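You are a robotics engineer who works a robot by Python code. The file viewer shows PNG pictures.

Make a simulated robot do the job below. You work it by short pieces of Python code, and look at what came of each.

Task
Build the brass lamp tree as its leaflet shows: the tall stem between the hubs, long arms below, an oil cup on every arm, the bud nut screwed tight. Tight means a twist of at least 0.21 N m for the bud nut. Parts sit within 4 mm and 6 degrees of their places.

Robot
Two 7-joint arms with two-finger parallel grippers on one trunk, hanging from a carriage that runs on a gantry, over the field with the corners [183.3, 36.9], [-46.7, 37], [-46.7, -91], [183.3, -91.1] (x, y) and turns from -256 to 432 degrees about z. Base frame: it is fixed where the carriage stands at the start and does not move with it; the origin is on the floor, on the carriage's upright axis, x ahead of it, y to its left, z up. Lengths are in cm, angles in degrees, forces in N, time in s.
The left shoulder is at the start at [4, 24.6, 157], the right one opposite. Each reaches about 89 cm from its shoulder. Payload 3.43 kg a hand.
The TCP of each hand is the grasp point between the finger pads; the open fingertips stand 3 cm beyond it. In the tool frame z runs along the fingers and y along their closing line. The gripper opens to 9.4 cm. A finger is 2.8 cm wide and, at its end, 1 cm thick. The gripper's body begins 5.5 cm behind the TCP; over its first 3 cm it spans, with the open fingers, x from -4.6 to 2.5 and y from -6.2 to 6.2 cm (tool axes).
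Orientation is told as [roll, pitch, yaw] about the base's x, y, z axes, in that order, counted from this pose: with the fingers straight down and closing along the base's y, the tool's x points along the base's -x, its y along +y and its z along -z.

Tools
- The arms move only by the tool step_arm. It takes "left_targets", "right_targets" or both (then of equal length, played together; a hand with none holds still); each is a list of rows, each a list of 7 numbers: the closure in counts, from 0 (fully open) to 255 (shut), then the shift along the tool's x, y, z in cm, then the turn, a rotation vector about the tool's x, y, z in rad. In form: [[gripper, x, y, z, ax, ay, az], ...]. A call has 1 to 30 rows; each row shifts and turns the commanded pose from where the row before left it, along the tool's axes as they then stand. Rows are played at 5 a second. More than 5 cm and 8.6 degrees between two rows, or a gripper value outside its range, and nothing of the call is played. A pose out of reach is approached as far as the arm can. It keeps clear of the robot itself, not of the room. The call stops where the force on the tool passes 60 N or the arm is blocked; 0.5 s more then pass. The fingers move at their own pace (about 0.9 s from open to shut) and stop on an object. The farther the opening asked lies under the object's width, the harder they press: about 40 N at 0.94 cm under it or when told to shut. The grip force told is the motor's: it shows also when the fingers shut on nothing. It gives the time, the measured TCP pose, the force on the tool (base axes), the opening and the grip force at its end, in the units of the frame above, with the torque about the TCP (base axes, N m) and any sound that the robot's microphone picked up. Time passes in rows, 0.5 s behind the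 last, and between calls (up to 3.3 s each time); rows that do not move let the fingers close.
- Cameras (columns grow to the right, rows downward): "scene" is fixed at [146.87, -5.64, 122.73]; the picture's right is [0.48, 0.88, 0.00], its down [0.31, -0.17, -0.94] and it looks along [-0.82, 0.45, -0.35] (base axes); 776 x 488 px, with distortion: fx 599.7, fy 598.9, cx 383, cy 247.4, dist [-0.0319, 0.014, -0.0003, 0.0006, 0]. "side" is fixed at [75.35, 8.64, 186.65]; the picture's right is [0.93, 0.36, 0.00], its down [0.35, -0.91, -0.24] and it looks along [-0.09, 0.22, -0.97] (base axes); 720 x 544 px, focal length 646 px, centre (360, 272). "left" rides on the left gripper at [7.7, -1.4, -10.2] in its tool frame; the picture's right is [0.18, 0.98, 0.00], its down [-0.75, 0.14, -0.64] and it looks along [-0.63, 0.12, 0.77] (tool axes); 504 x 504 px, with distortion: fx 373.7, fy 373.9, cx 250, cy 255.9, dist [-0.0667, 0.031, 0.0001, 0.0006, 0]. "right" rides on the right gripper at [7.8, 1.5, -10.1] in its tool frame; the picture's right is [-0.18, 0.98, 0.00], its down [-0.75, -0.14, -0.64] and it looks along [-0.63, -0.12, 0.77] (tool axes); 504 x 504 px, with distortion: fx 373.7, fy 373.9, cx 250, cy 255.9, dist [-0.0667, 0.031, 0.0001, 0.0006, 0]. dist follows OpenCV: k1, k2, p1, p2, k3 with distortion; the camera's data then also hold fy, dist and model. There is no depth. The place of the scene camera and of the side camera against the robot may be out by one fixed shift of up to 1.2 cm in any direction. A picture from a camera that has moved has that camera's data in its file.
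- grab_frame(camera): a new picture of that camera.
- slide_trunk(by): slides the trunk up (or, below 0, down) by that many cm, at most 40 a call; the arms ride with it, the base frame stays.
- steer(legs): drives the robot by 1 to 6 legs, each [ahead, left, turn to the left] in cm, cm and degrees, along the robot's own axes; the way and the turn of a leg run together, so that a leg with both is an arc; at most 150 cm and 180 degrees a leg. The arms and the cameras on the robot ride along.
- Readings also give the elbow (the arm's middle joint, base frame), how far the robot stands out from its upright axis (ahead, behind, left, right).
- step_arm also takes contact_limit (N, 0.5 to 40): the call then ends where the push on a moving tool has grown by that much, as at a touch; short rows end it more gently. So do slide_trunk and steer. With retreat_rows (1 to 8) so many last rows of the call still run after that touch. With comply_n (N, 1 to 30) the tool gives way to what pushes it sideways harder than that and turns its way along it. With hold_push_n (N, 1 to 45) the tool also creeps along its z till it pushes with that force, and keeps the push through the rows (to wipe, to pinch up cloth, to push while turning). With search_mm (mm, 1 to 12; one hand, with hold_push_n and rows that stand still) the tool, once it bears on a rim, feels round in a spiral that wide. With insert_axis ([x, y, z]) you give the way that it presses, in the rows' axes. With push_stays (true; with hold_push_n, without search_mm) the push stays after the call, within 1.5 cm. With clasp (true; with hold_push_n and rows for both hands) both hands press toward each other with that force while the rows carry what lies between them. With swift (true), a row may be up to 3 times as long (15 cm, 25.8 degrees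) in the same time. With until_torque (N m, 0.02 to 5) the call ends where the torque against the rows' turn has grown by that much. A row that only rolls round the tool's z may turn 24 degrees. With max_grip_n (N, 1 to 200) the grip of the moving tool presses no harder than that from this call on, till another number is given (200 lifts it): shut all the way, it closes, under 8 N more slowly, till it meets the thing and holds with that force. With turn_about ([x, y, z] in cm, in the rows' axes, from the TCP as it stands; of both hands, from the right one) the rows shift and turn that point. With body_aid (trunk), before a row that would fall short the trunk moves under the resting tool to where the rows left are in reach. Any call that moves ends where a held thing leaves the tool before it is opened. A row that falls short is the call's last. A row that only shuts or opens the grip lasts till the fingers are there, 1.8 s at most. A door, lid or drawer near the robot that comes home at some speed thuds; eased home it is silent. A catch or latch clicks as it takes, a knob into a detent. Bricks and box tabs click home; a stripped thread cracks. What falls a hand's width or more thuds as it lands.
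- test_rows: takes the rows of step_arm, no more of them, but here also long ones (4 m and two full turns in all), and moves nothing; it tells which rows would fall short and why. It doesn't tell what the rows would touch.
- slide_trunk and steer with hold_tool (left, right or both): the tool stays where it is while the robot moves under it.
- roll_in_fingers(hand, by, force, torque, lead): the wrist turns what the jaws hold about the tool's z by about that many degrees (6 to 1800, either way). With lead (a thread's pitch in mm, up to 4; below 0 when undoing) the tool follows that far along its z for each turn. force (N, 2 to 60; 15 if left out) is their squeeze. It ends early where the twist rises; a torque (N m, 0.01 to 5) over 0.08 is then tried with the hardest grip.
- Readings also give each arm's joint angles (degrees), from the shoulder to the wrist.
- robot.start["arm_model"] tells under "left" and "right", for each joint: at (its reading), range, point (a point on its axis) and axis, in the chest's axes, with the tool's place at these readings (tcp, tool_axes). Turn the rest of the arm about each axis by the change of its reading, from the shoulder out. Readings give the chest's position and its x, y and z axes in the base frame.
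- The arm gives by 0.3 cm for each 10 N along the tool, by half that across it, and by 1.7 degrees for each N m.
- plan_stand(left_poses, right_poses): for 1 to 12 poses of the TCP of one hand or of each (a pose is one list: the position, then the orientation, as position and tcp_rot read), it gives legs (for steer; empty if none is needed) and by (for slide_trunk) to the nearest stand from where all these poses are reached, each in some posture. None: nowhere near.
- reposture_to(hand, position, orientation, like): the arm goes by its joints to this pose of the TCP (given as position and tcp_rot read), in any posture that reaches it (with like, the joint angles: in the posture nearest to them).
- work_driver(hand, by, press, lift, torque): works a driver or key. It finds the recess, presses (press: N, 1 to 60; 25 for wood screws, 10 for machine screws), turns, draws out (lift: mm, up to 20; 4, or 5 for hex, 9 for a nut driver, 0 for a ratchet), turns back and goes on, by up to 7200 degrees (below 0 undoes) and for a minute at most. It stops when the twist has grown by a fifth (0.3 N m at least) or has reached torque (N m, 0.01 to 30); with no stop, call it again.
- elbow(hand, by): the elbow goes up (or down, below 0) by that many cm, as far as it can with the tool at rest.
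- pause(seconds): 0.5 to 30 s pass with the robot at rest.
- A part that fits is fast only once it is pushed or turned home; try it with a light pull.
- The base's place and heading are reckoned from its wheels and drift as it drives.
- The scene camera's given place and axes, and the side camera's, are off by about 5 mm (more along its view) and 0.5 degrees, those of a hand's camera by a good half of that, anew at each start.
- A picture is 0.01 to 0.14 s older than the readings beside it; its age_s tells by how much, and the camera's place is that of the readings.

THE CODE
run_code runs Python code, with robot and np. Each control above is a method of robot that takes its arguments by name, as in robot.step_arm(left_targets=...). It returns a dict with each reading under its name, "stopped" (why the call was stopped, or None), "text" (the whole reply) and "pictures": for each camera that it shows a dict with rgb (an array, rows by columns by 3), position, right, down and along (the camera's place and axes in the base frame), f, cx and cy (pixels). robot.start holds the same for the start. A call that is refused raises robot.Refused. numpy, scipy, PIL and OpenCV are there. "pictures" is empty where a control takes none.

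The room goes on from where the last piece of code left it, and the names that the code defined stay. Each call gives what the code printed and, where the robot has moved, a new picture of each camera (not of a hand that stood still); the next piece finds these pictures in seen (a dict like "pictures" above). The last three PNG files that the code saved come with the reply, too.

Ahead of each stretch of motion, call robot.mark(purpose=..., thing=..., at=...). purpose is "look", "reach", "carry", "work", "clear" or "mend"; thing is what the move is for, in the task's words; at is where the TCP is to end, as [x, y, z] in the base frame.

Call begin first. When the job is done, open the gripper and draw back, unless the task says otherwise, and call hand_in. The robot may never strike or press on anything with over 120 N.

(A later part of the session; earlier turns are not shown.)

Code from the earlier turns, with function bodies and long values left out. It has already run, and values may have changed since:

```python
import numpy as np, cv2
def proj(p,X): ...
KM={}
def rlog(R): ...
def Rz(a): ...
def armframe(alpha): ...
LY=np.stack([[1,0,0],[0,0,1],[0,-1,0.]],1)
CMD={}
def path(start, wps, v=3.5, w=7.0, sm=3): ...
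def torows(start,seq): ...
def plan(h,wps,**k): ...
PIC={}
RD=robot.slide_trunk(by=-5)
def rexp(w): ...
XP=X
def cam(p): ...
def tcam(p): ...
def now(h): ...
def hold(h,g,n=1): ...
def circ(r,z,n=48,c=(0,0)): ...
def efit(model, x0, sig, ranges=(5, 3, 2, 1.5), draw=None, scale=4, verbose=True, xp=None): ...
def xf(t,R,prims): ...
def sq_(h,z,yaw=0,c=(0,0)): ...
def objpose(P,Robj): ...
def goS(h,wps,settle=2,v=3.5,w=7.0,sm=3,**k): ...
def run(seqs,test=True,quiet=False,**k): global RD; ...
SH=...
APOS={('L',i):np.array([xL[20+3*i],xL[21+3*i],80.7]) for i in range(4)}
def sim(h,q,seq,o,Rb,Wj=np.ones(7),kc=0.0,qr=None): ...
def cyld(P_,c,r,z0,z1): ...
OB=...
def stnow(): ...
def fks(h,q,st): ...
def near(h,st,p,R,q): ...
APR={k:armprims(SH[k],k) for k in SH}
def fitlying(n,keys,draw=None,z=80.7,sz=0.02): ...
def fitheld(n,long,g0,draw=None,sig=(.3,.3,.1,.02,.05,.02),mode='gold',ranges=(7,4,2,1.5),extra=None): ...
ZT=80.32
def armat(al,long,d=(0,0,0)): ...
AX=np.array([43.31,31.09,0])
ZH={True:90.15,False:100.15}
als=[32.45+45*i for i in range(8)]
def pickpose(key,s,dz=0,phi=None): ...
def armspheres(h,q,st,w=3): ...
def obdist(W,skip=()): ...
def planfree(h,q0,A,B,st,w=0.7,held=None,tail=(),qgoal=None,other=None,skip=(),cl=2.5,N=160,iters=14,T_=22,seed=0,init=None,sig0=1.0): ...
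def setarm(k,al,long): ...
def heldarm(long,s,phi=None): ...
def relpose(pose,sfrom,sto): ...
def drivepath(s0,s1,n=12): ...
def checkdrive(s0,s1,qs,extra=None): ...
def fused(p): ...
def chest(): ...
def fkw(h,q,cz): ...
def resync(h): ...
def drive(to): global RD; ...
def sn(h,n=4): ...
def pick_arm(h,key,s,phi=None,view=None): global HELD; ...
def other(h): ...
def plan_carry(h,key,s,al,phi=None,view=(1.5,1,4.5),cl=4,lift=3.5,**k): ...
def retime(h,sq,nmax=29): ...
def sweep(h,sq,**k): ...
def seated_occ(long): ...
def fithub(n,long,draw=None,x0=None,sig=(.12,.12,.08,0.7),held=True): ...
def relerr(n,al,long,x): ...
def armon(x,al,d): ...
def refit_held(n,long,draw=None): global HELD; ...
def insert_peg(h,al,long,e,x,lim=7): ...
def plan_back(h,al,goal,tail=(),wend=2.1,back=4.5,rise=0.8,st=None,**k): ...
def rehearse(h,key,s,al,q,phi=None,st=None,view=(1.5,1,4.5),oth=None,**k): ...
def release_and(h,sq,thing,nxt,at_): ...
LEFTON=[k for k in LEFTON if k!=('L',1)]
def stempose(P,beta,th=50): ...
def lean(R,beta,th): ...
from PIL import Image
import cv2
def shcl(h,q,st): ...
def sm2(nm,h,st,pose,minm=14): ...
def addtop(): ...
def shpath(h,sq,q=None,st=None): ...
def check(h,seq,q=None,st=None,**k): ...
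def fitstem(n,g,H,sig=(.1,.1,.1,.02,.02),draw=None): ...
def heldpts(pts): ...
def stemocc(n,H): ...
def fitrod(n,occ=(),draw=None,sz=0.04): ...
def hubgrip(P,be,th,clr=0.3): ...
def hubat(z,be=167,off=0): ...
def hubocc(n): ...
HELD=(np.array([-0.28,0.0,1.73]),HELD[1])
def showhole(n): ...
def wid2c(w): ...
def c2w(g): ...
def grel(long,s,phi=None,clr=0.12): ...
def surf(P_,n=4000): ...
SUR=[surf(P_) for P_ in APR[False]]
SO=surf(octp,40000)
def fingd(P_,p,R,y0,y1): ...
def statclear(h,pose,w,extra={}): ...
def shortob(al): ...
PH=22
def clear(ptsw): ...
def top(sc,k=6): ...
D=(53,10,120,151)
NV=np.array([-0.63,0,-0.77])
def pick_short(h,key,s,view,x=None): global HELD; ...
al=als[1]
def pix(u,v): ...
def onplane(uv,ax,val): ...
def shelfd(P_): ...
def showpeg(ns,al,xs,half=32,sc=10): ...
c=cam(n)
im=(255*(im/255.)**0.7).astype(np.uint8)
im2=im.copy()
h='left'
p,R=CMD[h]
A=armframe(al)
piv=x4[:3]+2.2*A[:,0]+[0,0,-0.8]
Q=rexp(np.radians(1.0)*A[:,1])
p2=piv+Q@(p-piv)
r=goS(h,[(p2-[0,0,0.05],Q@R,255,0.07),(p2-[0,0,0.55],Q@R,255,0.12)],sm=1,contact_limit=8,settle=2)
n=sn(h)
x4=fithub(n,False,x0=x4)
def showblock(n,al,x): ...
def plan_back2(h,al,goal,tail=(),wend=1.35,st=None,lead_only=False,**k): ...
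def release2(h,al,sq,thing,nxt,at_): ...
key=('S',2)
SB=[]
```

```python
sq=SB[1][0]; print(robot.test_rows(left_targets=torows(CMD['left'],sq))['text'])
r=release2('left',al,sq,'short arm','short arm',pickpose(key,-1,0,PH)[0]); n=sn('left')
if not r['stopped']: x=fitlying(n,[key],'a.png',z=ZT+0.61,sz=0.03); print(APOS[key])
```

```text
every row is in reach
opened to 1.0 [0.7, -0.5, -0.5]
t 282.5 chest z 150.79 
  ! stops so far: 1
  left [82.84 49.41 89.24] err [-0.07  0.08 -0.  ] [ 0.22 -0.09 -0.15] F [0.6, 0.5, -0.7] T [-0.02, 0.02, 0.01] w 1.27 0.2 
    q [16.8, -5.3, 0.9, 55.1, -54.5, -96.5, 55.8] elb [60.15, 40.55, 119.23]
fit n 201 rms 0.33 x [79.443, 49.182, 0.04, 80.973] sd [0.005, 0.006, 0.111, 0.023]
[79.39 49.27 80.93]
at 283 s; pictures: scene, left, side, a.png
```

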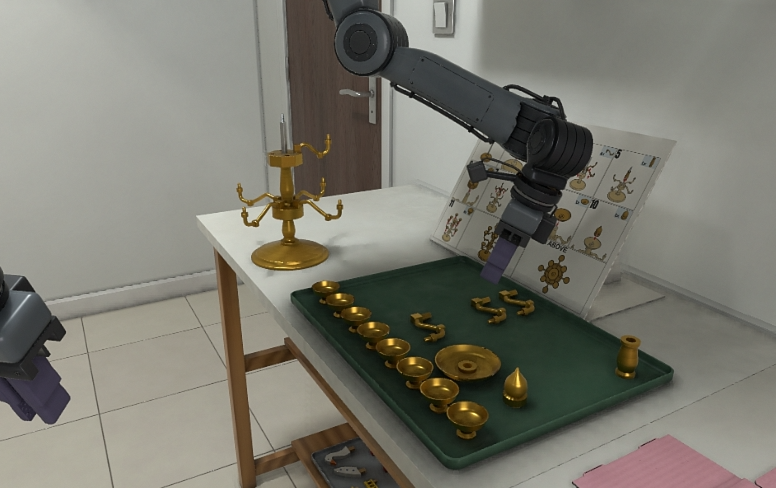

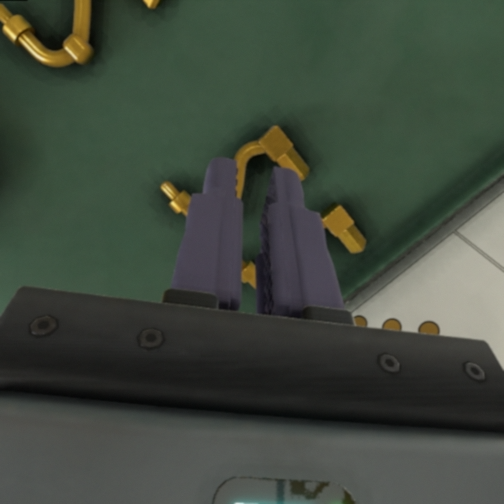

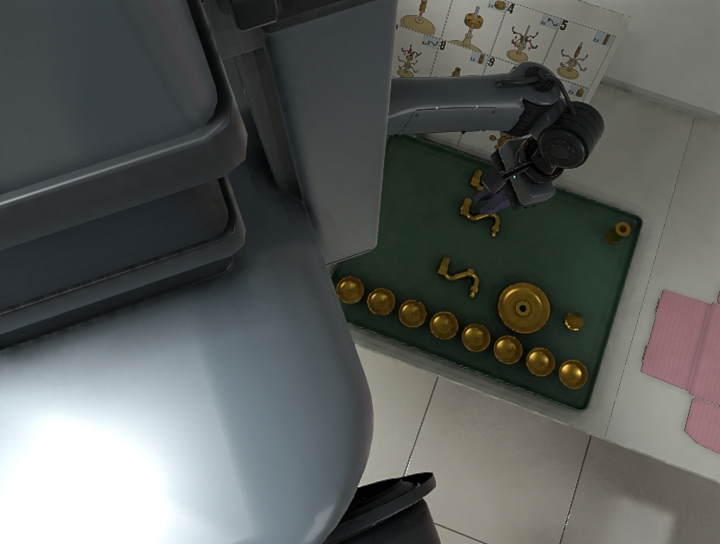

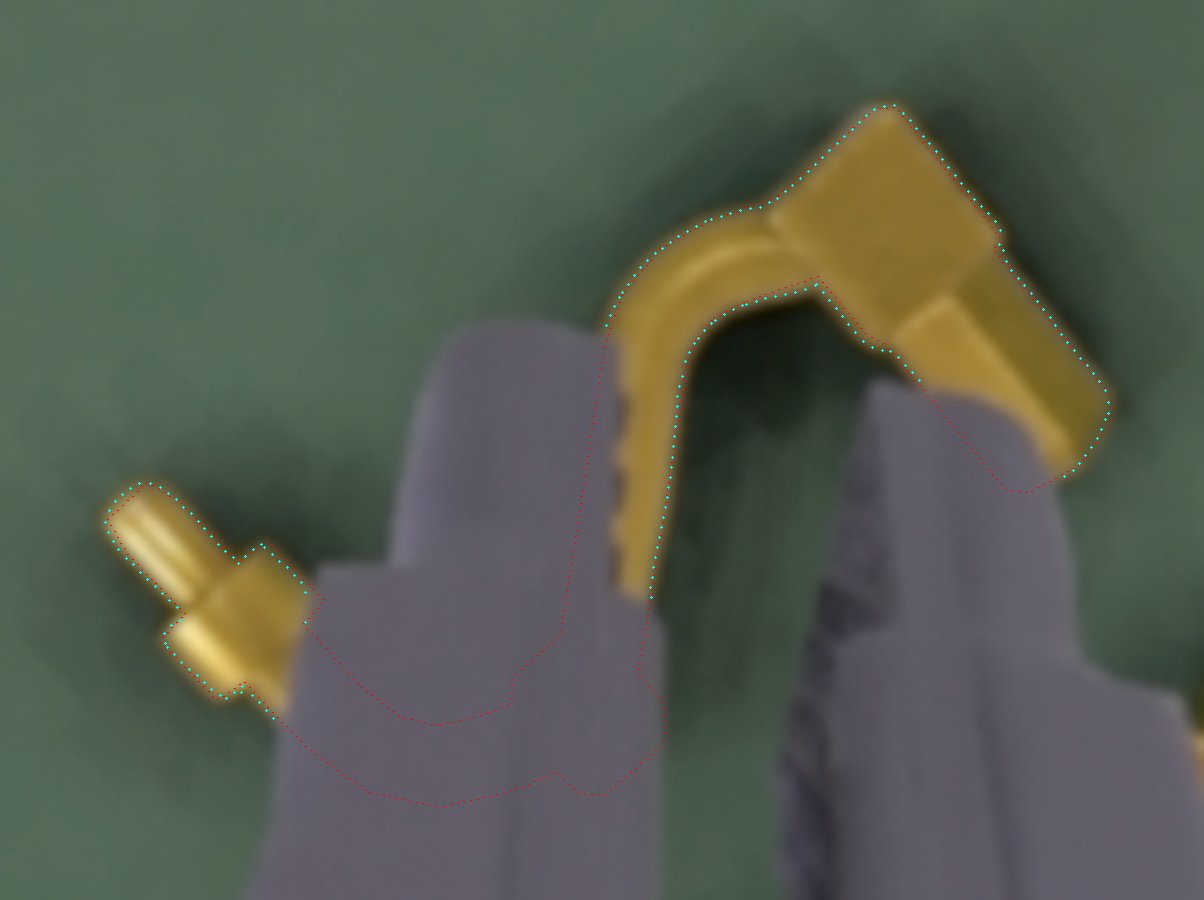

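```python
T0=1.0
def pick_short(h,key,s,view,x=None):
    global HELD
    x=fitlying(view,[key],z=ZT+0.61,sz=0.03) if x is None else x
    APOS[key]=np.array([x[0],x[1],0.5*(x[-1]+ZT+0.61)]); resync(h)
    pp,Rp=pickpose(key,s,phi=PH); pp=pp-0.06*(LY@NV)
    r=goS(h,[(pp+[0,0,1.3],Rp,None,0.6),(pp,Rp,None,0.28)],sm=2,contact_limit=5); n1=sn(h)
    t,R=fused(PIC[n1]); g0=(R.T@(np.array([*APOS[key][:2],ZT+0.61])-t),R.T@LY)
    def fh(n,g,sig,draw=None):
        c=tcam(n); up=R.T@np.array([0,0,1.]); e1=R.T@np.array([1.,0,0]); e2=np.cross(up,e1); gp=g[1].T@(np.array([0,0,2.45])-g[0])
        def pose(x): Rr=g[1]@rexp([0,x[3],0]); return g[0]+g[1]@gp-Rr@gp+x[0]*e1+x[1]*e2+x[2]*up,Rr
        return pose(efit(lambda x:[(c,xf(*pose(x),APR[False]),'gold',())],np.zeros(4),sig,ranges=(7,4,2,1.5),draw=draw))
    g1=fh(n1,g0,[.3,.3,.002,.05]); pn,Rn=grel(False,s,PH); print('tool in arm frame',-g1[1].T@g1[0],'wanted',pn)
    if r['stopped']: HELD=g1; return None
    r=run({h:hold(h,255,1)}); n2=sn(h); t2,_=fused(PIC[n2]); g1=(g1[0]-0.5*(t2[2]-t[2])*R.T@np.array([0,0,1.]),g1[1]); g2=fh(n2,g1,[.3,.3,.002,.08],'a.png')
    for g in(g0,g1,g2): print(g[0],np.degrees(rlog(g0[1].T@g[1])))
    HELD=g2; return g2
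g=pick_short('left',key,-1,n,x); HL=HELD
```

```text
t 286.0 chest z 150.78 
  ! stops so far: 1 
  ! stopped in row 14 (left hand): the force on the tool changed by as much as was asked; the commanded pose now lies on the row's line, as far along as the tool got
  left [82.94 49.13 83.91] err [0. 0. 0.] [0. 0. 0.] F [0.3, -1.4, 0.3] T [0.02, 0.06, 0.01] w 1.26 0.0 
    q [22.8, -1.7, -10.9, 38.6, -42.9, -81.1, 50.4] elb [61.42, 43.45, 120.94]
fit n 293 rms 0.39 x [0.021, 0.051, 0.001, 0.005] sd [0.003, 0.004, 0.002, 0.001]
tool in arm frame [3.48 2.98 0.1 ] wanted [ 3.47  2.82 -0.02]
at 286 s; pictures: scene, left, side
```

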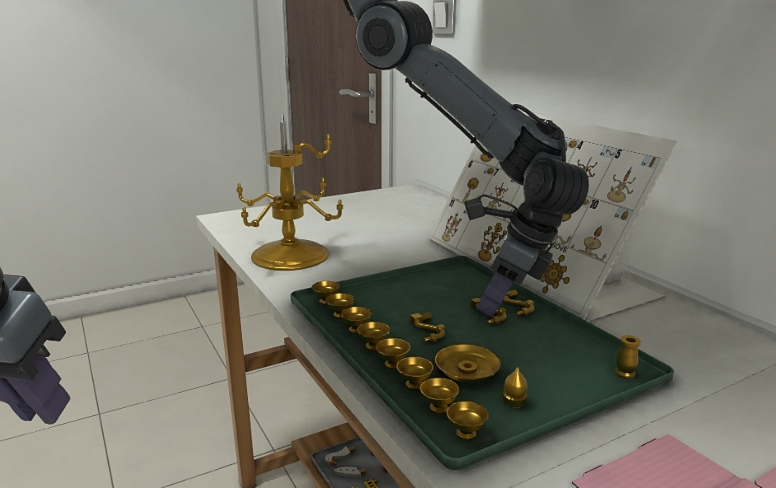

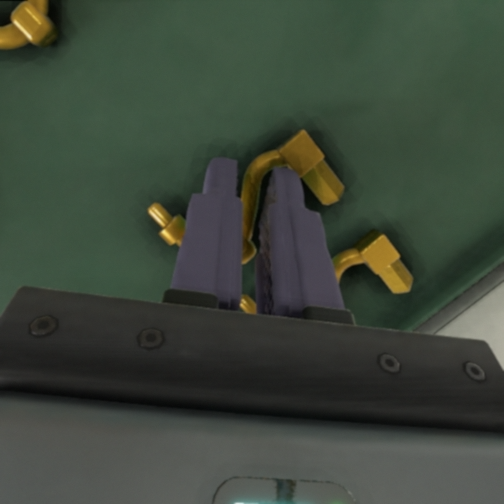

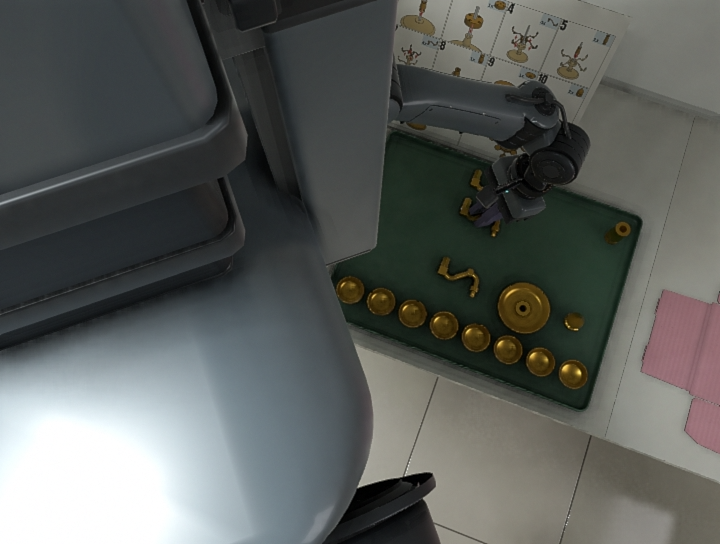

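```python
pt,Rt_=-HELD[1].T@HELD[0],HELD[1].T
for dv in(0,-0.1,-0.2): print(dv,[round(float(fingd(S,pt+[0,dv,0],Rt_,0.63,0.63)),2) for S in SUR[:8]],round(float(fingd(SUR[15],pt+[0,dv,0],Rt_,0.63,0.63)),2),'corner v',(pt+Rt_@[-1.38,0,2.95])[1]+dv)
n=sn('left'); ims=[cv2.resize(PIC[k]['rgb'][115:275,200:360],None,fx=5,fy=5,interpolation=cv2.INTER_CUBIC) for k in('l139',n)]
Image.fromarray(np.hstack(ims)).save('a.png')
```

```text
0 [0.64, 0.13, 0.43, 0.4, 0.4, 0.35, 0.18, 0.67] 0.45 corner v -0.2735106899170585
-0.1 [0.58, 0.05, 0.34, 0.31, 0.32, 0.3, 0.18, 0.64] 0.42 corner v -0.3735106899170585
-0.2 [0.51, -0.0, 0.24, 0.22, 0.24, 0.25, 0.18, 0.6] 0.39 corner v -0.4735106899170585
at 286 s; pictures: a.png
```

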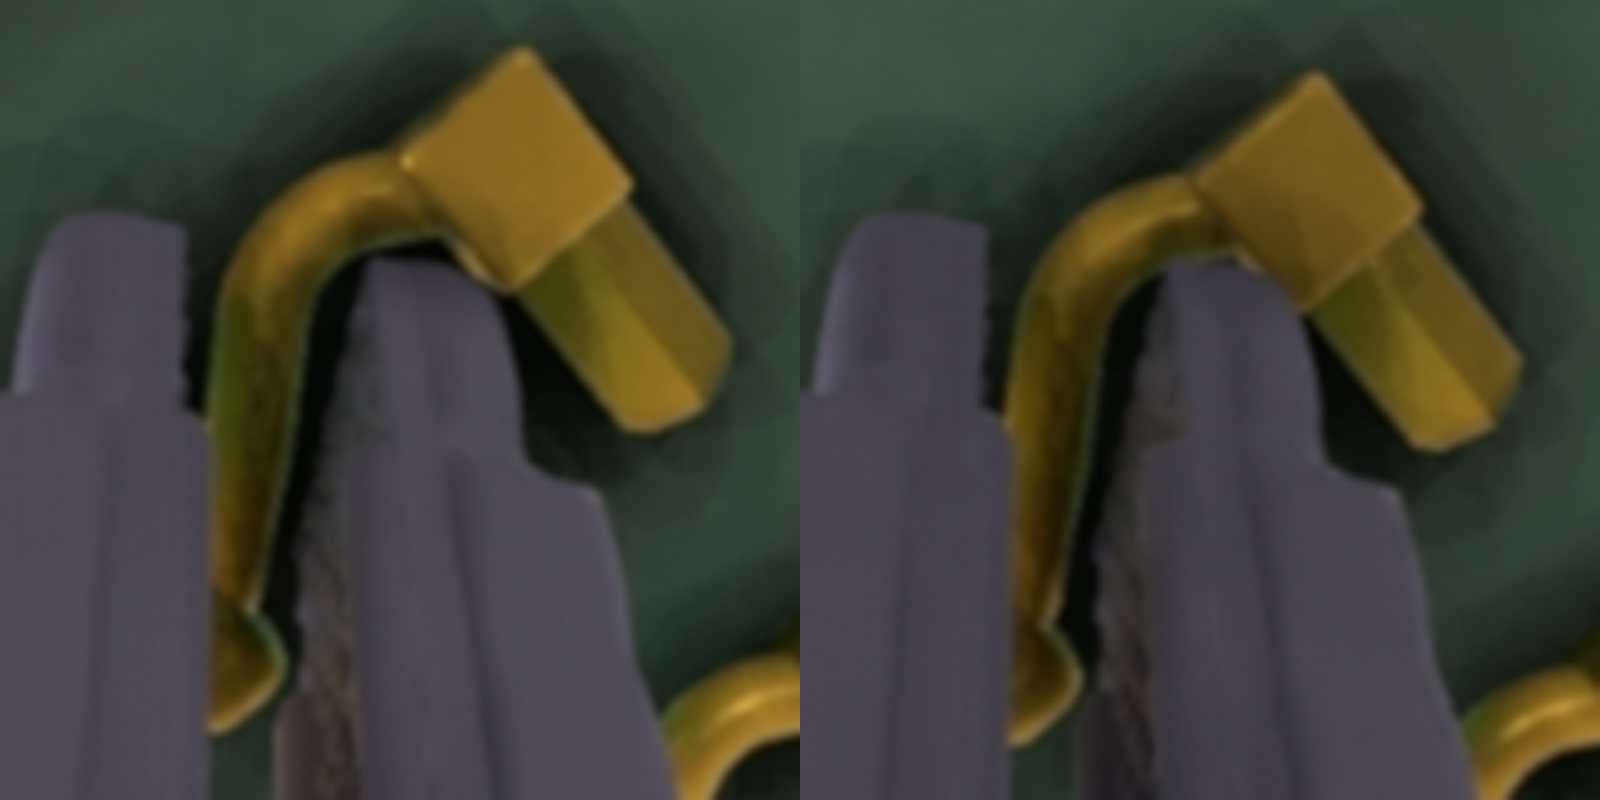

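```python
h='left'; p,R=CMD[h]; TV=np.array([0.77,0,-0.63]); d=0.11*(LY@TV)
r=goS(h,[(p+d,R,None,0.11),(p+d-[0,0,0.17],R,None,0.17)],sm=1,settle=1,contact_limit=5); n1=sn(h)
def grip_short(h,key,n1):
    global HELD
    t,R=fused(PIC[n1]); g0=(R.T@(np.array([*APOS[key][:2],ZT+0.61])-t),R.T@LY)
    def fh(n,g,sig,draw=None):
        c=tcam(n); up=R.T@np.array([0,0,1.]); e1=R.T@np.array([1.,0,0]); e2=np.cross(up,e1); gp=g[1].T@(np.array([0,0,2.45])-g[0])
        def pose(x): Rr=g[1]@rexp([0,x[3],0]); return g[0]+g[1]@gp-Rr@gp+x[0]*e1+x[1]*e2+x[2]*up,Rr
        return pose(efit(lambda x:[(c,xf(*pose(x),APR[False]),'gold',())],np.zeros(4),sig,ranges=(7,4,2,1.5),draw=draw))
    g1=fh(n1,g0,[.3,.3,.002,.05]); print('tool in arm frame',-g1[1].T@g1[0])
    r=run({h:hold(h,255,1)}); n2=sn(h); t2,_=fused(PIC[n2]); g1=(g1[0]-0.5*(t2[2]-t[2])*R.T@np.array([0,0,1.]),g1[1]); g2=fh(n2,g1,[.3,.3,.002,.08],'a.png')
    for g in(g0,g1,g2): print(g[0],np.degrees(rlog(g0[1].T@g[1])))
    HELD=g2; return g2
HL=grip_short(h,key,n1); T0=0.94
```

```text
t 287.2 chest z 150.78 
  ! stops so far: 1 
  ! stopped in row 3 (left hand): the force on the tool changed by as much as was asked; the commanded pose now lies on the row's line, as far along as the tool got
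  left [83.   49.25 83.9 ] err [0. 0. 0.] [0. 0. 0.] F [0.6, -0.1, 0.0] T [-0.04, -0.01, 0.0] w 1.27 0.0 
    q [23.0, -1.7, -10.9, 38.3, -42.6, -80.9, 50.2] elb [61.42, 43.57, 120.89]
fit n 307 rms 0.43 x [-0.007, 0.091, 0.001, 0.006] sd [0.004, 0.004, 0.002, 0.002]
tool in arm frame [3.57 2.97 0.03]
t 288.0 chest z 150.79 
  ! stops so far: 1
  left [83.   49.24 83.9 ] err [-0.01 -0.01  0.01] [ 0.03  0.02 -0.06] F [0.18, 0.22, 0.36] T [0.0, 0.02, -0.06] w 0.58 39.6 
    q [23.0, -1.7, -11.0, 38.3, -42.6, -80.9, 50.2] elb [61.42, 43.57, 120.89]
fit n 241 rms 0.41 x [0.06, -0.045, 0.001, 0.037] sd [0.003, 0.004, 0.002, 0.001]
[1.46 2.21 3.8 ] [0. 0. 0.]
[1.42 2.27 3.79] [ 0.    0.35 -0.  ]
[1.48 2.13 3.81] [ 0.    2.49 -0.  ]
at 288 s; pictures: scene, left, side, a.png
```

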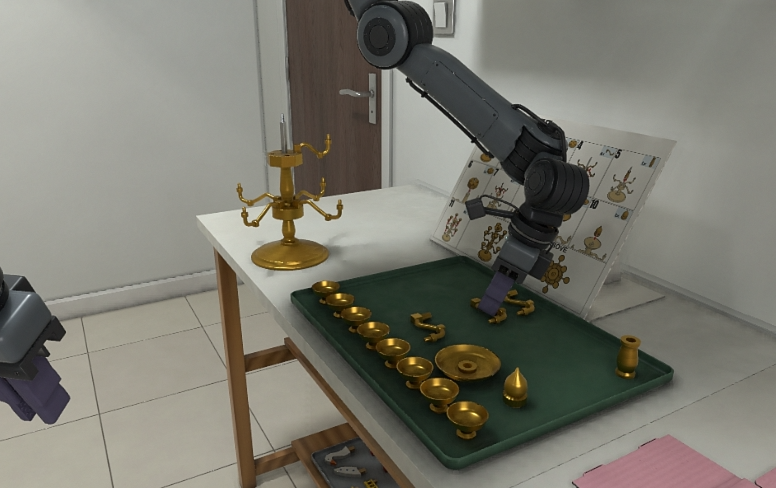

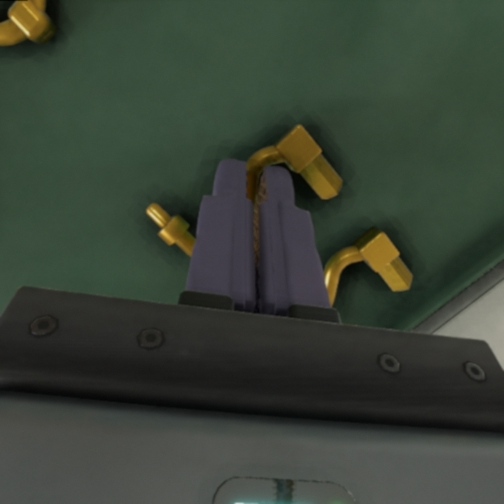

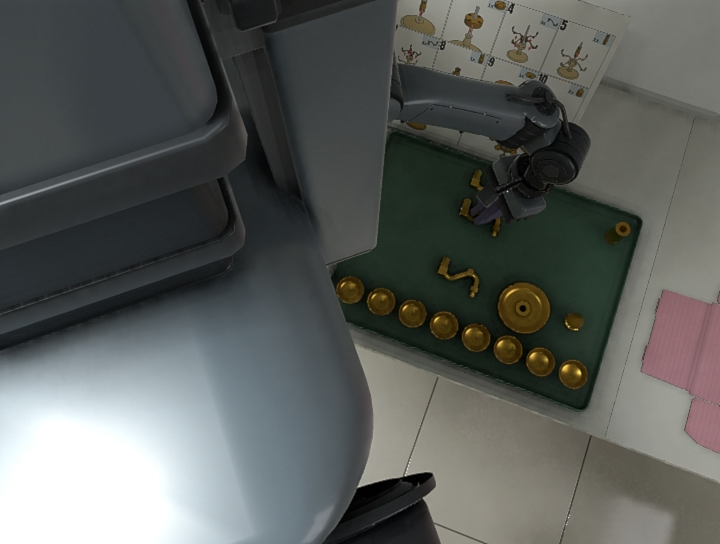

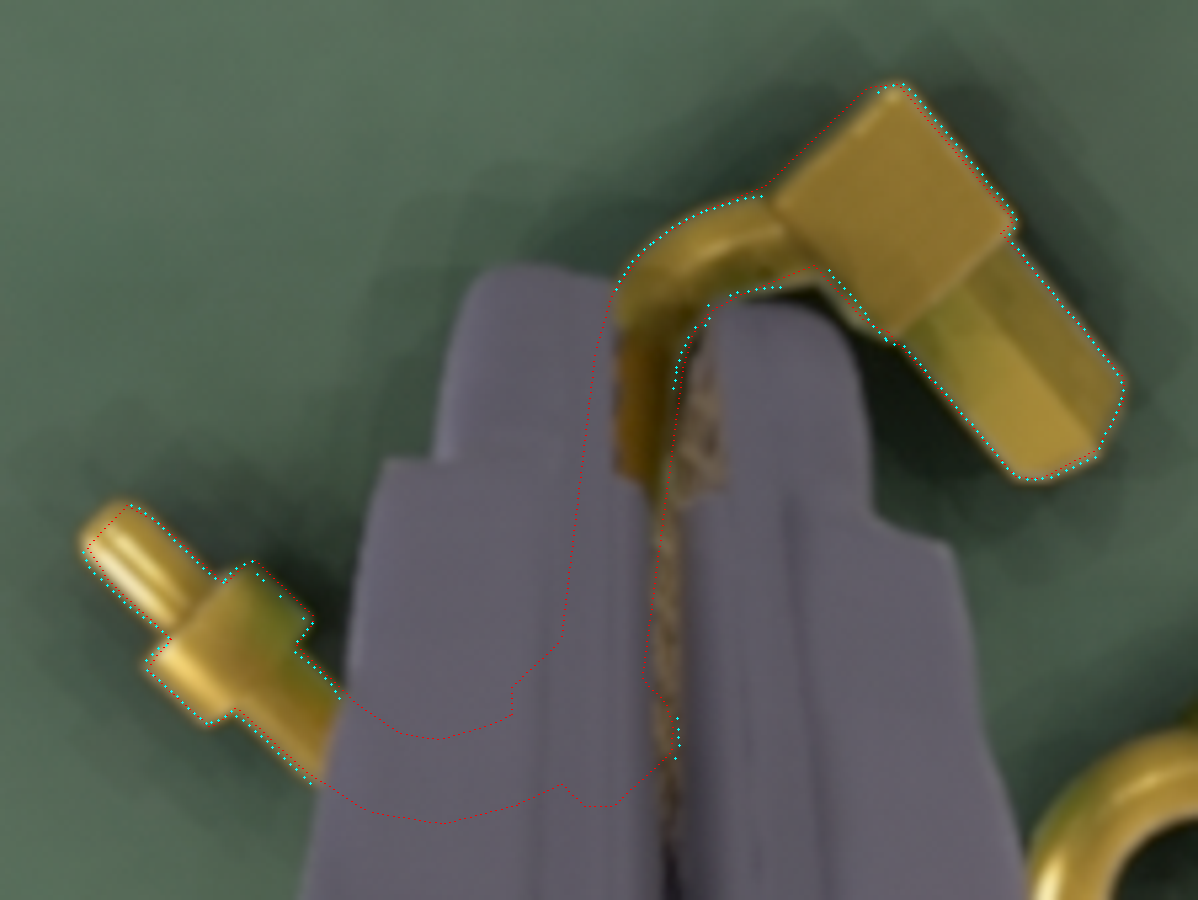

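```python
for k in('l140',sn('left')):
    g_=fitheld(k,False,HL,None,sig=(.3,.3,.3,.004,.05,.004),ranges=(3,2,1.5)); print(k,-g_[1].T@g_[0])
HELD=HL; LEFTON.remove(key); OB.pop('S2',None); st=stnow(); al=als[3]; hd=heldarm(False,-1,PH); h='left'
vw=armat(al,False,(1.0,0.8,4.3)); qv=near(h,D,*vw,[-19,24,-34,80,-29,52,117]); print(vw[0],qv)
qR=RD['right_joint angles']; res=[]
for dz in(8,11,14):
  for dxy in((0,0),(-4,3),(-4,-3),(4,0),(-8,0)):
    for th in(20,40):
        pose=(vw[0]+[*dxy,dz],lean(vw[1],77+180,th)); q=near(h,D,*pose,qv); rg=KM[h]['rg']; mg=np.minimum(q-rg[:,0],rg[:,1]-q).min()
        d=[]
        for s_ in drivepath(st,D)[1]:
            S=armspheres(h,q,s_,0.7); t,R=fks(h,q,s_); S=np.vstack([S,np.c_[hd[:,:3]@R.T+t,hd[:,3]]]); d.append((obdist(S[:,:3])-S[:,3]).min())
        S=armspheres(h,q,D,0.7); dt=cyld(S[:,:3],D[:2],12,D[3]-15,200)-S[:,3]; dt[-9:-6]=99
        res.append((min(d),mg,dt.min(),dz,dxy,th,q.round(0),pose))
for a in sorted(res,key=lambda a:-min(a[0],a[1]/4,a[2]))[:8]: print(np.round(a[:3],1),a[3:7],a[7][1][:,2].round(2))
checkdrive(st,D,{'right':qR})
```

```text
fit n 278 rms 0.38 x [0.161, -0.003, -0.236, -0.003, 0.006, 0.004] sd [0.008, 0.006, 0.013, 0.004, 0.002, 0.004]
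l140 [ 3.59  2.69 -0.02]
fit n 258 rms 0.36 x [0.07, -0.005, -0.125, -0.002, -0.007, 0.004] sd [0.008, 0.006, 0.013, 0.004, 0.001, 0.004]
l154 [ 3.55  2.82 -0.  ]
[ 35.99  28.89 104.41] [-24.29  27.5  -29.28  92.66 -28.29  46.25 118.73]
[ 5.5 18.2 17.5] (11, (-8, 0), 20, array([-37.,  40.,  -7., 126., -29.,  16., 148.])) [ 0.5   0.86 -0.1 ]
[ 4.1 18.4 15.5] (11, (-4, 3), 20, array([-32.,  34., -14., 126., -30.,   9., 144.])) [ 0.5   0.86 -0.1 ]
[ 3.7 23.7 19.5] (8, (-8, 0), 20, array([-35.,  38., -10., 120., -29.,  19., 144.])) [ 0.5   0.86 -0.1 ]
[ 3.7 14.8 11.2] (11, (4, 0), 20, array([-40.,  29., -21., 129., -26.,   4., 133.])) [ 0.5   0.86 -0.1 ]
[ 4.1 14.2 15.8] (8, (-4, 3), 40, array([-27.,  37., -17., 129., -35., -13., 158.])) [ 0.48  0.77 -0.42]
[ 6.7 13.1 13.4] (14, (-4, 3), 20, array([-33.,  35., -12., 131., -29.,   6., 148.])) [ 0.5   0.86 -0.1 ]
[ 7.8 13.  15.6] (14, (-8, 0), 20, array([-39.,  42.,  -5., 131., -28.,  14., 151.])) [ 0.5   0.86 -0.1 ]
[ 3.2 14.6 14.3] (11, (-4, -3), 20, array([-45.,  39.,  -9., 129., -26.,  16., 142.])) [ 0.5   0.86 -0.1 ]
 drive right [31. 27. 23. 19. 15. 12. 10.  8.  7.  7.  7.  7.  8.] end tcp [83.02 37.96 93.31]
at 288 s; pictures: none, as the robot has not moved
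```

```python
trv=(vw[0]+[-8,0,11],lean(vw[1],257,20)); qt=near(h,D,*trv,qv); goal=relpose(trv,D,st); print(goal[0])
p,R=CMD[h]; up=(p+[0,0,3.5],R); o,Rb=chest(); q0=sim(h,RD[h+'_joint angles'],path((p,R,255),[up]),o,Rb)[-1][0]
SQ=[]
for sd in(0,1):
    w_=planfree(h,q0,up,goal,st,held=hd,other=other(h),cl=4,iters=18,T_=22,sig0=.6,seed=sd,qgoal=qt)
    sq=plan(h,[(p+[0,0,1],R,255,1.0),up+(255,2.2)]+w_); q=check(h,sq,held=hd,w=0.7); SQ.append(sq)
    checkdrive(st,D,{'left':q},{'left':hd}); check(h,path((*trv,255),[vw,armat(al,False,(0,0,2.2)),armat(al,False)],v=2.5),q,D,held=hd,w=0.7)
    print(robot.test_rows(left_targets=torows(CMD[h],retime(h,sq)))['text'])
```

```text
[ 75.53  41.06 115.22]
 plan cost 41.6 clear 4.5 margin 18 [[83, 46, 91], [82, 43, 95], [80, 41, 99], [77, 40, 104], [76, 41, 110]]
 rows 24 min margin 19 (j4 row 23) max err 0.00 end q [-38.  34.  -3. 125. -36.  15. 145.] elbow [ 25.  39. 127.] max dq 10
   near: held-tray 0.5@0, fing-tray 0.7@0, held-table 0.8@0, fing-table 1.0@0, held-S3 1.6@0, fing-S3 2.7@0
   shelf 13.9@0 elbow [ 62.  43. 121.] min j2 -3
 drive left [14. 11. 10.  9.  8.  7.  6.  5.  6.  8.  8.  9. 12.] end tcp [ 27.99  28.89 115.22]
 rows 10 min margin 20 (j4 row 0) max err 0.00 end q [-20.  22. -29.  80. -37.  50. 110.] elbow [ 24. -12. 120.] max dq 6
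   near: held-hubOL -1.6@9, fing-hubOL 0.2@9, held-stemTL 0.4@9, body-A212 0.9@9, held-rod 1.0@9, box-A212 1.8@9, held-A77 2.0@9, fing-rod 2.6@9, fing-stemTL 2.9@9
   shelf 34.1@0 elbow [ 21. -21. 127.] min j2 22
every row is in reach
 plan cost 41.6 clear 4.6 margin 18 [[83, 46, 91], [81, 43, 94], [79, 41, 98], [77, 40, 104], [76, 40, 111]]
 rows 24 min margin 19 (j4 row 23) max err 0.00 end q [-38.  34.  -3. 125. -37.  15. 145.] elbow [ 25.  39. 127.] max dq 10
   near: held-tray 0.5@0, fing-tray 0.7@0, held-table 0.8@0, fing-table 1.0@0, held-S3 1.6@0, fing-S3 2.7@0
   shelf 13.9@0 elbow [ 62.  43. 121.] min j2 -3
 drive left [14. 11. 10.  9.  8.  7.  6.  5.  6.  8.  8.  9. 12.] end tcp [ 27.99  28.89 115.22]
 rows 10 min margin 20 (j4 row 0) max err 0.00 end q [-20.  22. -29.  80. -37.  50. 110.] elbow [ 24. -12. 120.] max dq 6
   near: held-hubOL -1.6@9, fing-hubOL 0.2@9, held-stemTL 0.4@9, body-A212 0.9@9, held-rod 1.0@9, box-A212 1.8@9, held-A77 2.0@9, fing-rod 2.6@9, fing-stemTL 2.9@9
   shelf 34.1@0 elbow [ 21. -21. 127.] min j2 22
every row is in reach
at 288 s; pictures: scene, side
```

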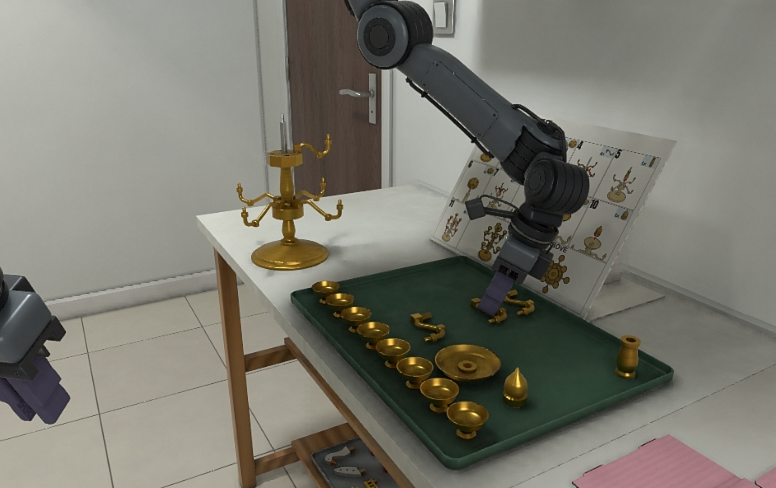

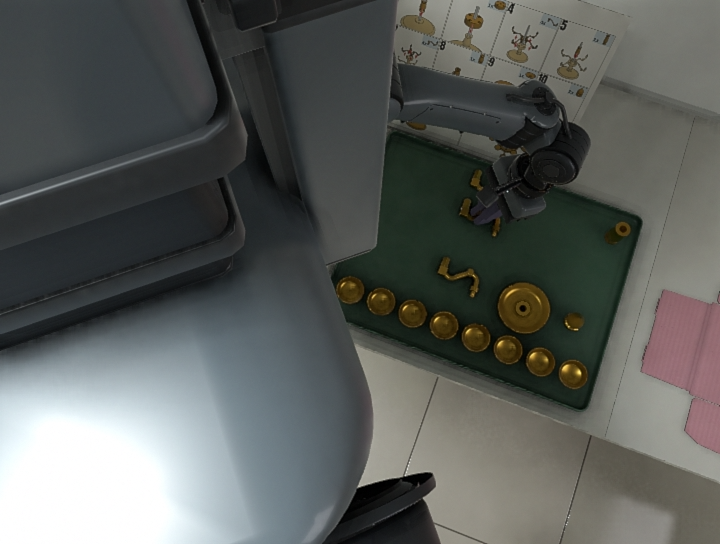

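```python
robot.mark(purpose='carry',thing='short arm',at=armat(al,False)[0].tolist())
r=run({'left':SQ[0]})
if not r['stopped']:
    D=D[:3]+(stnow()[3],); checkdrive(stnow(),D,{h:RD[h+'_joint angles'] for h in('left','right')},{'left':hd})
    r=drive(D); nr=sn('right'); nl=sn('left')
```

```text
t 293.2 chest z 150.76 
  ! stops so far: 1
  left [ 75.55  41.22 115.23] err [0.02 0.16 0.01] [ 0.02  0.13 -0.34] F [-0.4, -0.7, -1.5] T [0.0, 0.0, -0.03] w 0.58 39.8 
    q [-37.6, 32.6, -1.3, 125.3, -38.8, 15.0, 145.2] elb [24.98, 38.36, 126.16]
 drive left [14. 12. 10.  9.  8.  7.  6.  6.  7.  8.  8. 10. 12.] end tcp [ 27.87  28.9  115.23]
 drive right [31. 27. 23. 19. 15. 12. 10.  8.  7.  7.  7.  7.  8.] end tcp [82.95 37.91 93.31]
t 297.0 chest z 150.81 
  ! stops so far: 1
  left [ 28.03  29.48 115.24] err [-0.01  0.02  0.01] [0. 0. 0.] F [-0.6, -0.1, -0.7] T [-0.02, 0.0, 0.01] w 0.58 39.8 
    q [-37.6, 32.5, -1.3, 125.2, -38.7, 15.0, 145.2] elb [20.4, -20.19, 126.08]
  right [83.29 37.43 93.38] err [0. 0. 0.] [0. 0. 0.] F [-0.7, -0.7, -0.1] T [0.0, -0.02, -0.02] w 1.27 0.0 
    q [2.1, 84.9, -79.6, 107.9, -15.3, -0.4, -4.8] elb [101.15, 42.35, 144.83]
stand [ 52.82  10.08 118.89 150.84]
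at 297 s; pictures: scene, right, left, side
```

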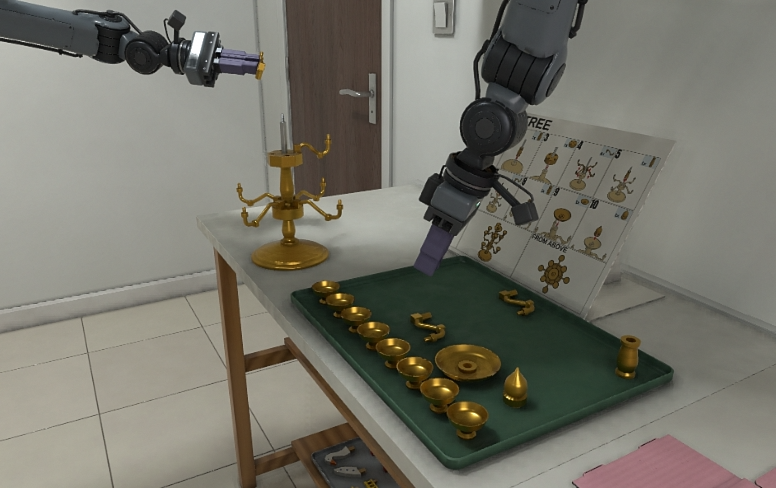

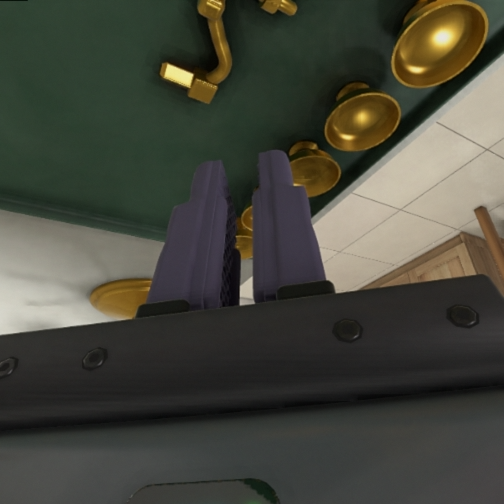

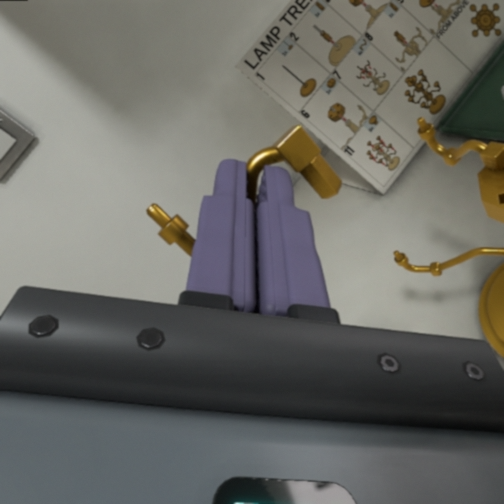

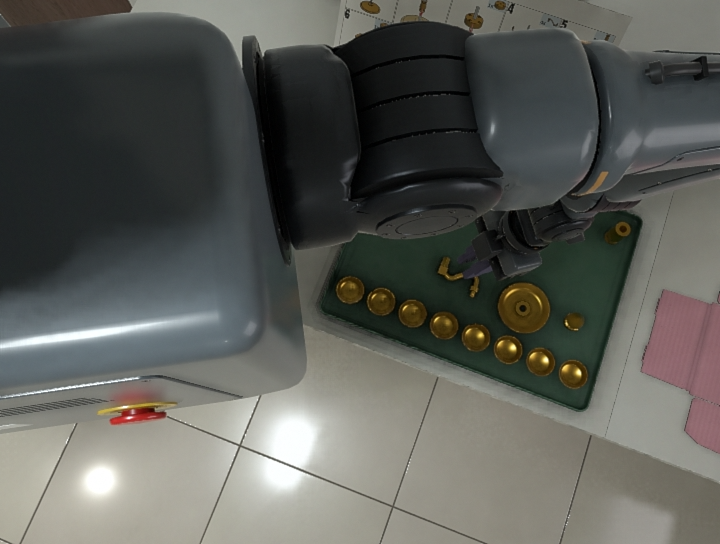

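```python
x=fitlying(nr,[('S',0)],z=ZT+0.61,sz=0.03); print(APOS['S',0])
c=cam(nr)
for i in(2,3): print(XP['c%d'%i],efit(lambda x:[(c,[circ(2.25,x[2],48,x[:2])],'gold',())],XP['c%d'%i],[.4,.4,.03],ranges=(6,3,1.5),verbose=False))
c=cam(nl); A=armframe(als[1]); A2=armframe(als[2])
xx=efit(lambda x:[(c,xf(AX+[x[0],x[1],ZH[False]+x[2]]+2.2*A[:,0],A@rexp([0,0.04,0]),APR[False][1:]),'gold',()),(c,xf(AX+[x[0],x[1],ZH[True]+x[2]]+2.2*A2[:,0],A2@rexp([0,0.04,0]),APR[True][1:]),'gold',())],[0,0,0],[.4,.4,.1],ranges=(8,4,2,1.5),draw='a.png')
```

```text
fit n 249 rms 0.29 x [79.334, 38.003, 0.047, 80.961] sd [0.013, 0.009, 0.092, 0.022]
[79.35 38.07 80.93]
[77.05 28.48 83.06] [77.1  28.4  83.07]
[82.45 28.44 83.07] [82.51 28.45 83.13]
fit n 242 rms 0.39 x [0.311, 0.546, -0.295] sd [0.021, 0.021, 0.036]
at 297 s; pictures: a.png
```

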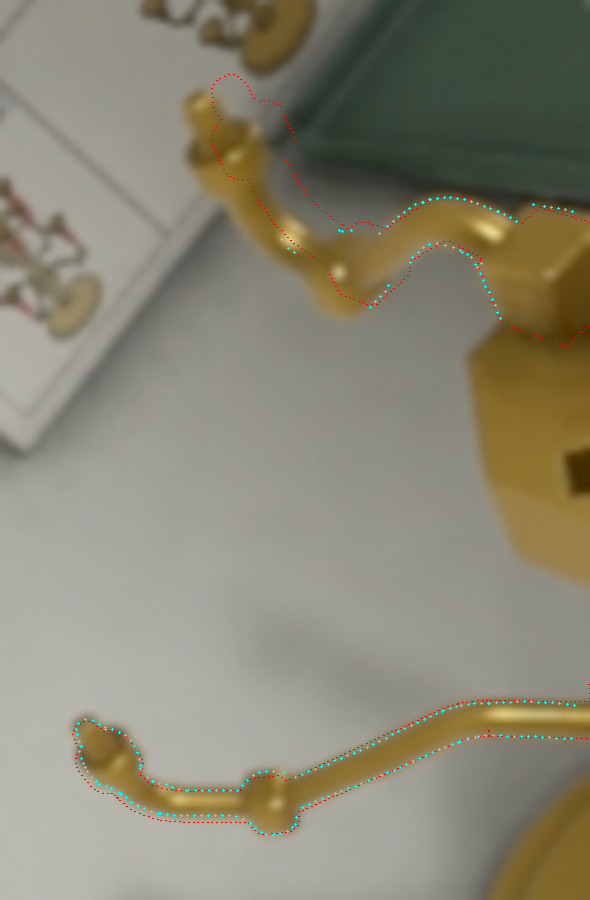

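```python
_grel=grel
def grel(long,s,phi=None,clr=0.12):
    p,R=_grel(long,s,phi,clr)
    if long: return p,R
    sh=SH[False]; G=np.array([sh[6],0,sh[7]])-1.6*TV; Q=rexp(np.radians([0,-2.4,0])); return G+Q@(p-G),Q@R
for y0,y1 in((0.33,0.33),(0.58,0.70)):
    p,R=grel(False,-1,PH); print([round(float(fingd(SUR[i],p,R,y0,y1)),2) for i in(1,2,3,6,15,16)],'hub %.2f'%fingd(SO,p,R,y0,y1))
resync('left'); resync('right'); HELD=HL
vw=armat(al,False,(1.0,0.8,4.3))
sqL=plan('left',[vw],v=2.6,w=6); check('left',sqL,held=hd,w=0.7)
preR=pickpose(('S',0),1,4,PH); sqR=plan('right',[preR],v=1.2); check('right',sqR)
r=run({'left':sqL+sqL[-1:]*2,'right':sqR}); n=sn('left'); nr=sn('right')
if not r['stopped']:
    g_=fitheld(n,False,HELD,None,sig=(.1,.1,.002,.004,.02,.004),ranges=(3,1.5)); print(g_[0]-HELD[0],np.degrees(rlog(HELD[1].T@g_[1])))
    x=fithub(n,False,'a.png'); print(relerr(n,al,False,x))
```

```text
[0.21, 0.34, 0.26, -0.04, 0.07, 0.95] hub 0.28
[0.06, 0.35, 0.34, 0.2, 0.29, 0.6] hub 0.03
 rows 8 min margin 20 (j4 row 0) max err 0.00 end q [-27.  23. -22.  92. -38.  44. 113.] elbow [ 24. -15. 121.] max dq 6
   near: held-hubOL 2.1@7, held-rod 2.1@7, held-A77 3.7@7, fing-rod 3.8@7, body-A212 3.9@7
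   shelf 33.8@0 elbow [ 21. -20. 126.] min j2 23
 rows 7 min margin 37 (j4 row 0) max err 0.00 end q [  3.  76. -80.  97. -16.   1.  -5.] elbow [100.  42. 140.] max dq 2
   near: fing-S0 3.3@6
   shelf 10.2@0 elbow [101.  42. 144.] min j2 76
t 299.2 chest z 150.81 
  ! stops so far: 1
  left [ 36.    28.91 104.4 ] err [ 0.01  0.03 -0.01] [-0.23 -0.07 -0.15] F [0.2, -0.34, -0.94] T [0.02, 0.02, 0.0] w 0.58 40.0 
    q [-27.2, 23.0, -21.6, 92.4, -38.1, 44.1, 113.3] elb [24.26, -14.64, 121.05]
  right [82.9  38.13 87.59] err [ 0.03  0.02 -0.16] [ 0.04 -0.16 -0.07] F [0.15, 0.02, 0.52] T [0.03, 0.02, 0.0] w 1.27 0.0 
    q [2.2, 75.5, -79.1, 96.3, -15.9, 1.1, -5.5] elb [99.63, 41.91, 139.32]
fit n 250 rms 0.44 x [-0.019, 0.009, -0.0, -0.0, -0.014, 0.004] sd [0.006, 0.006, 0.002, 0.004, 0.002, 0.004]
[-0.05  0.03 -0.  ] [-0.02 -0.79  0.25]
fit n 280 rms 0.29 x [43.629, 31.318, 100.119, 36.603] sd [0.009, 0.014, 0.008, 0.169]
(array([1.26, 0.8 , 2.48]), array([ 0.21,  0.11, -4.31]))
at 299 s; pictures: scene, right, left, side, a.png
```

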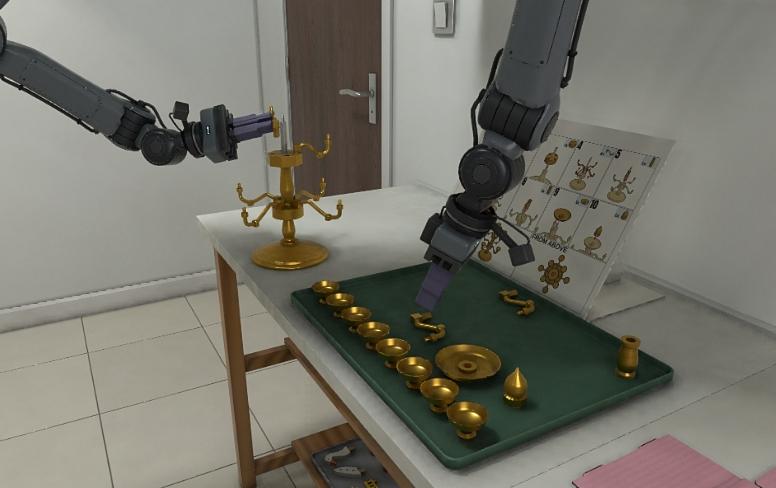

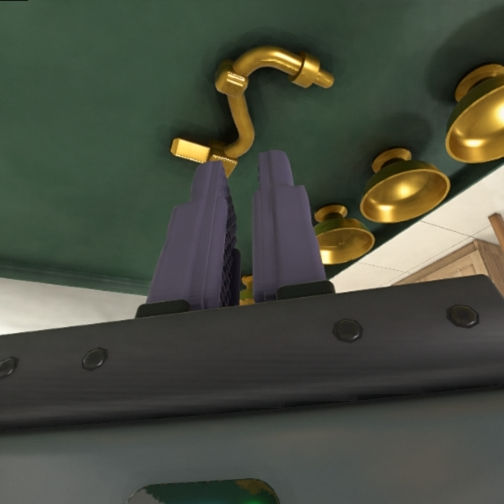

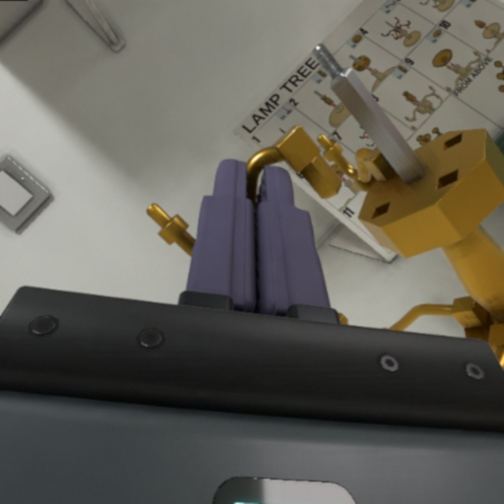

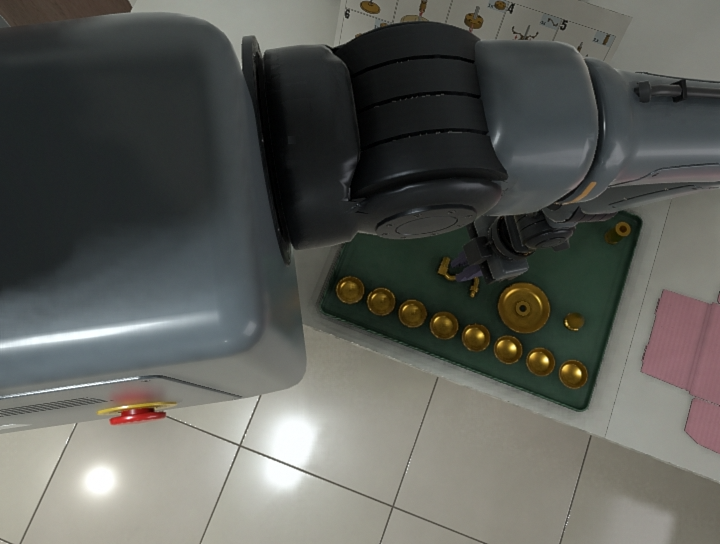

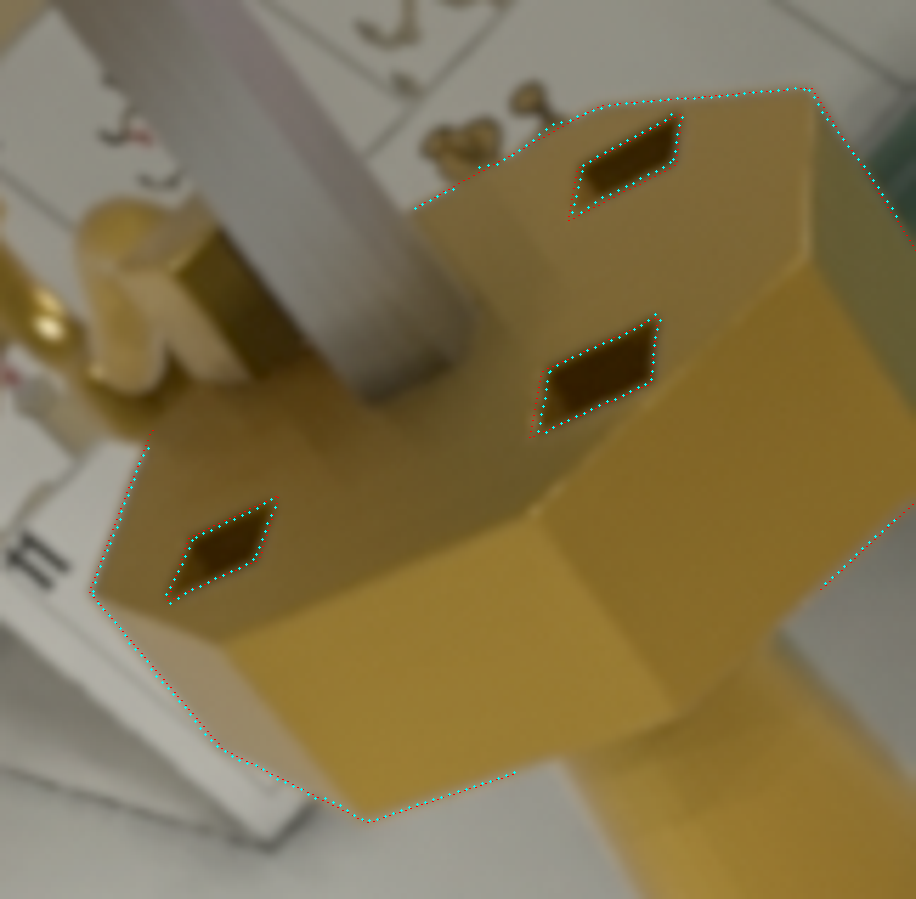

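```python
HELD=HL=g_
def armon2(x,al,d,tilt=1.0,dyaw=0):
    A=armframe(al+x[3]-32.45); Rr=Rz(dyaw)@A@rexp([0,np.radians(tilt),0]); tip=x[:3]+A@(np.array([2.2,0,-1.78])+d); return objpose(tip-Rr@[0,0,-1.78],Rr)
resync('left'); goS('left',[armon2(x,al,(0.2,0.3,3.0),0.5),armon2(x,al,(0,0.22,2.2),0.5)+(255,0.6)],v=1.5); n=sn('left'); x=fithub(n,False,x0=x,sig=(.12,.12,.08,3)); e=relerr(n,al,False,x); print(e); e=e[0]; showpeg([n],al,[x])
cs=seen['scene'] if False else None
```

```text
t 300.7 chest z 150.81 
  ! stops so far: 1
  left [ 37.53  28.88 102.22] err [ 0.04 -0.12 -0.09] [ 0.22  0.04 -0.04] F [0.33, 0.43, -0.82] T [0.01, 0.03, 0.02] w 0.58 39.7 
    q [-27.2, 19.4, -23.3, 87.1, -36.0, 47.0, 110.0] elb [26.23, -13.93, 120.47]
fit n 275 rms 0.28 x [43.592, 31.365, 100.141, 36.652] sd [0.008, 0.013, 0.006, 0.198]
(array([-0.1 ,  0.37,  0.32]), array([-0.21,  0.42, -0.09]))
at 301 s; pictures: scene, left, side, a.png
```

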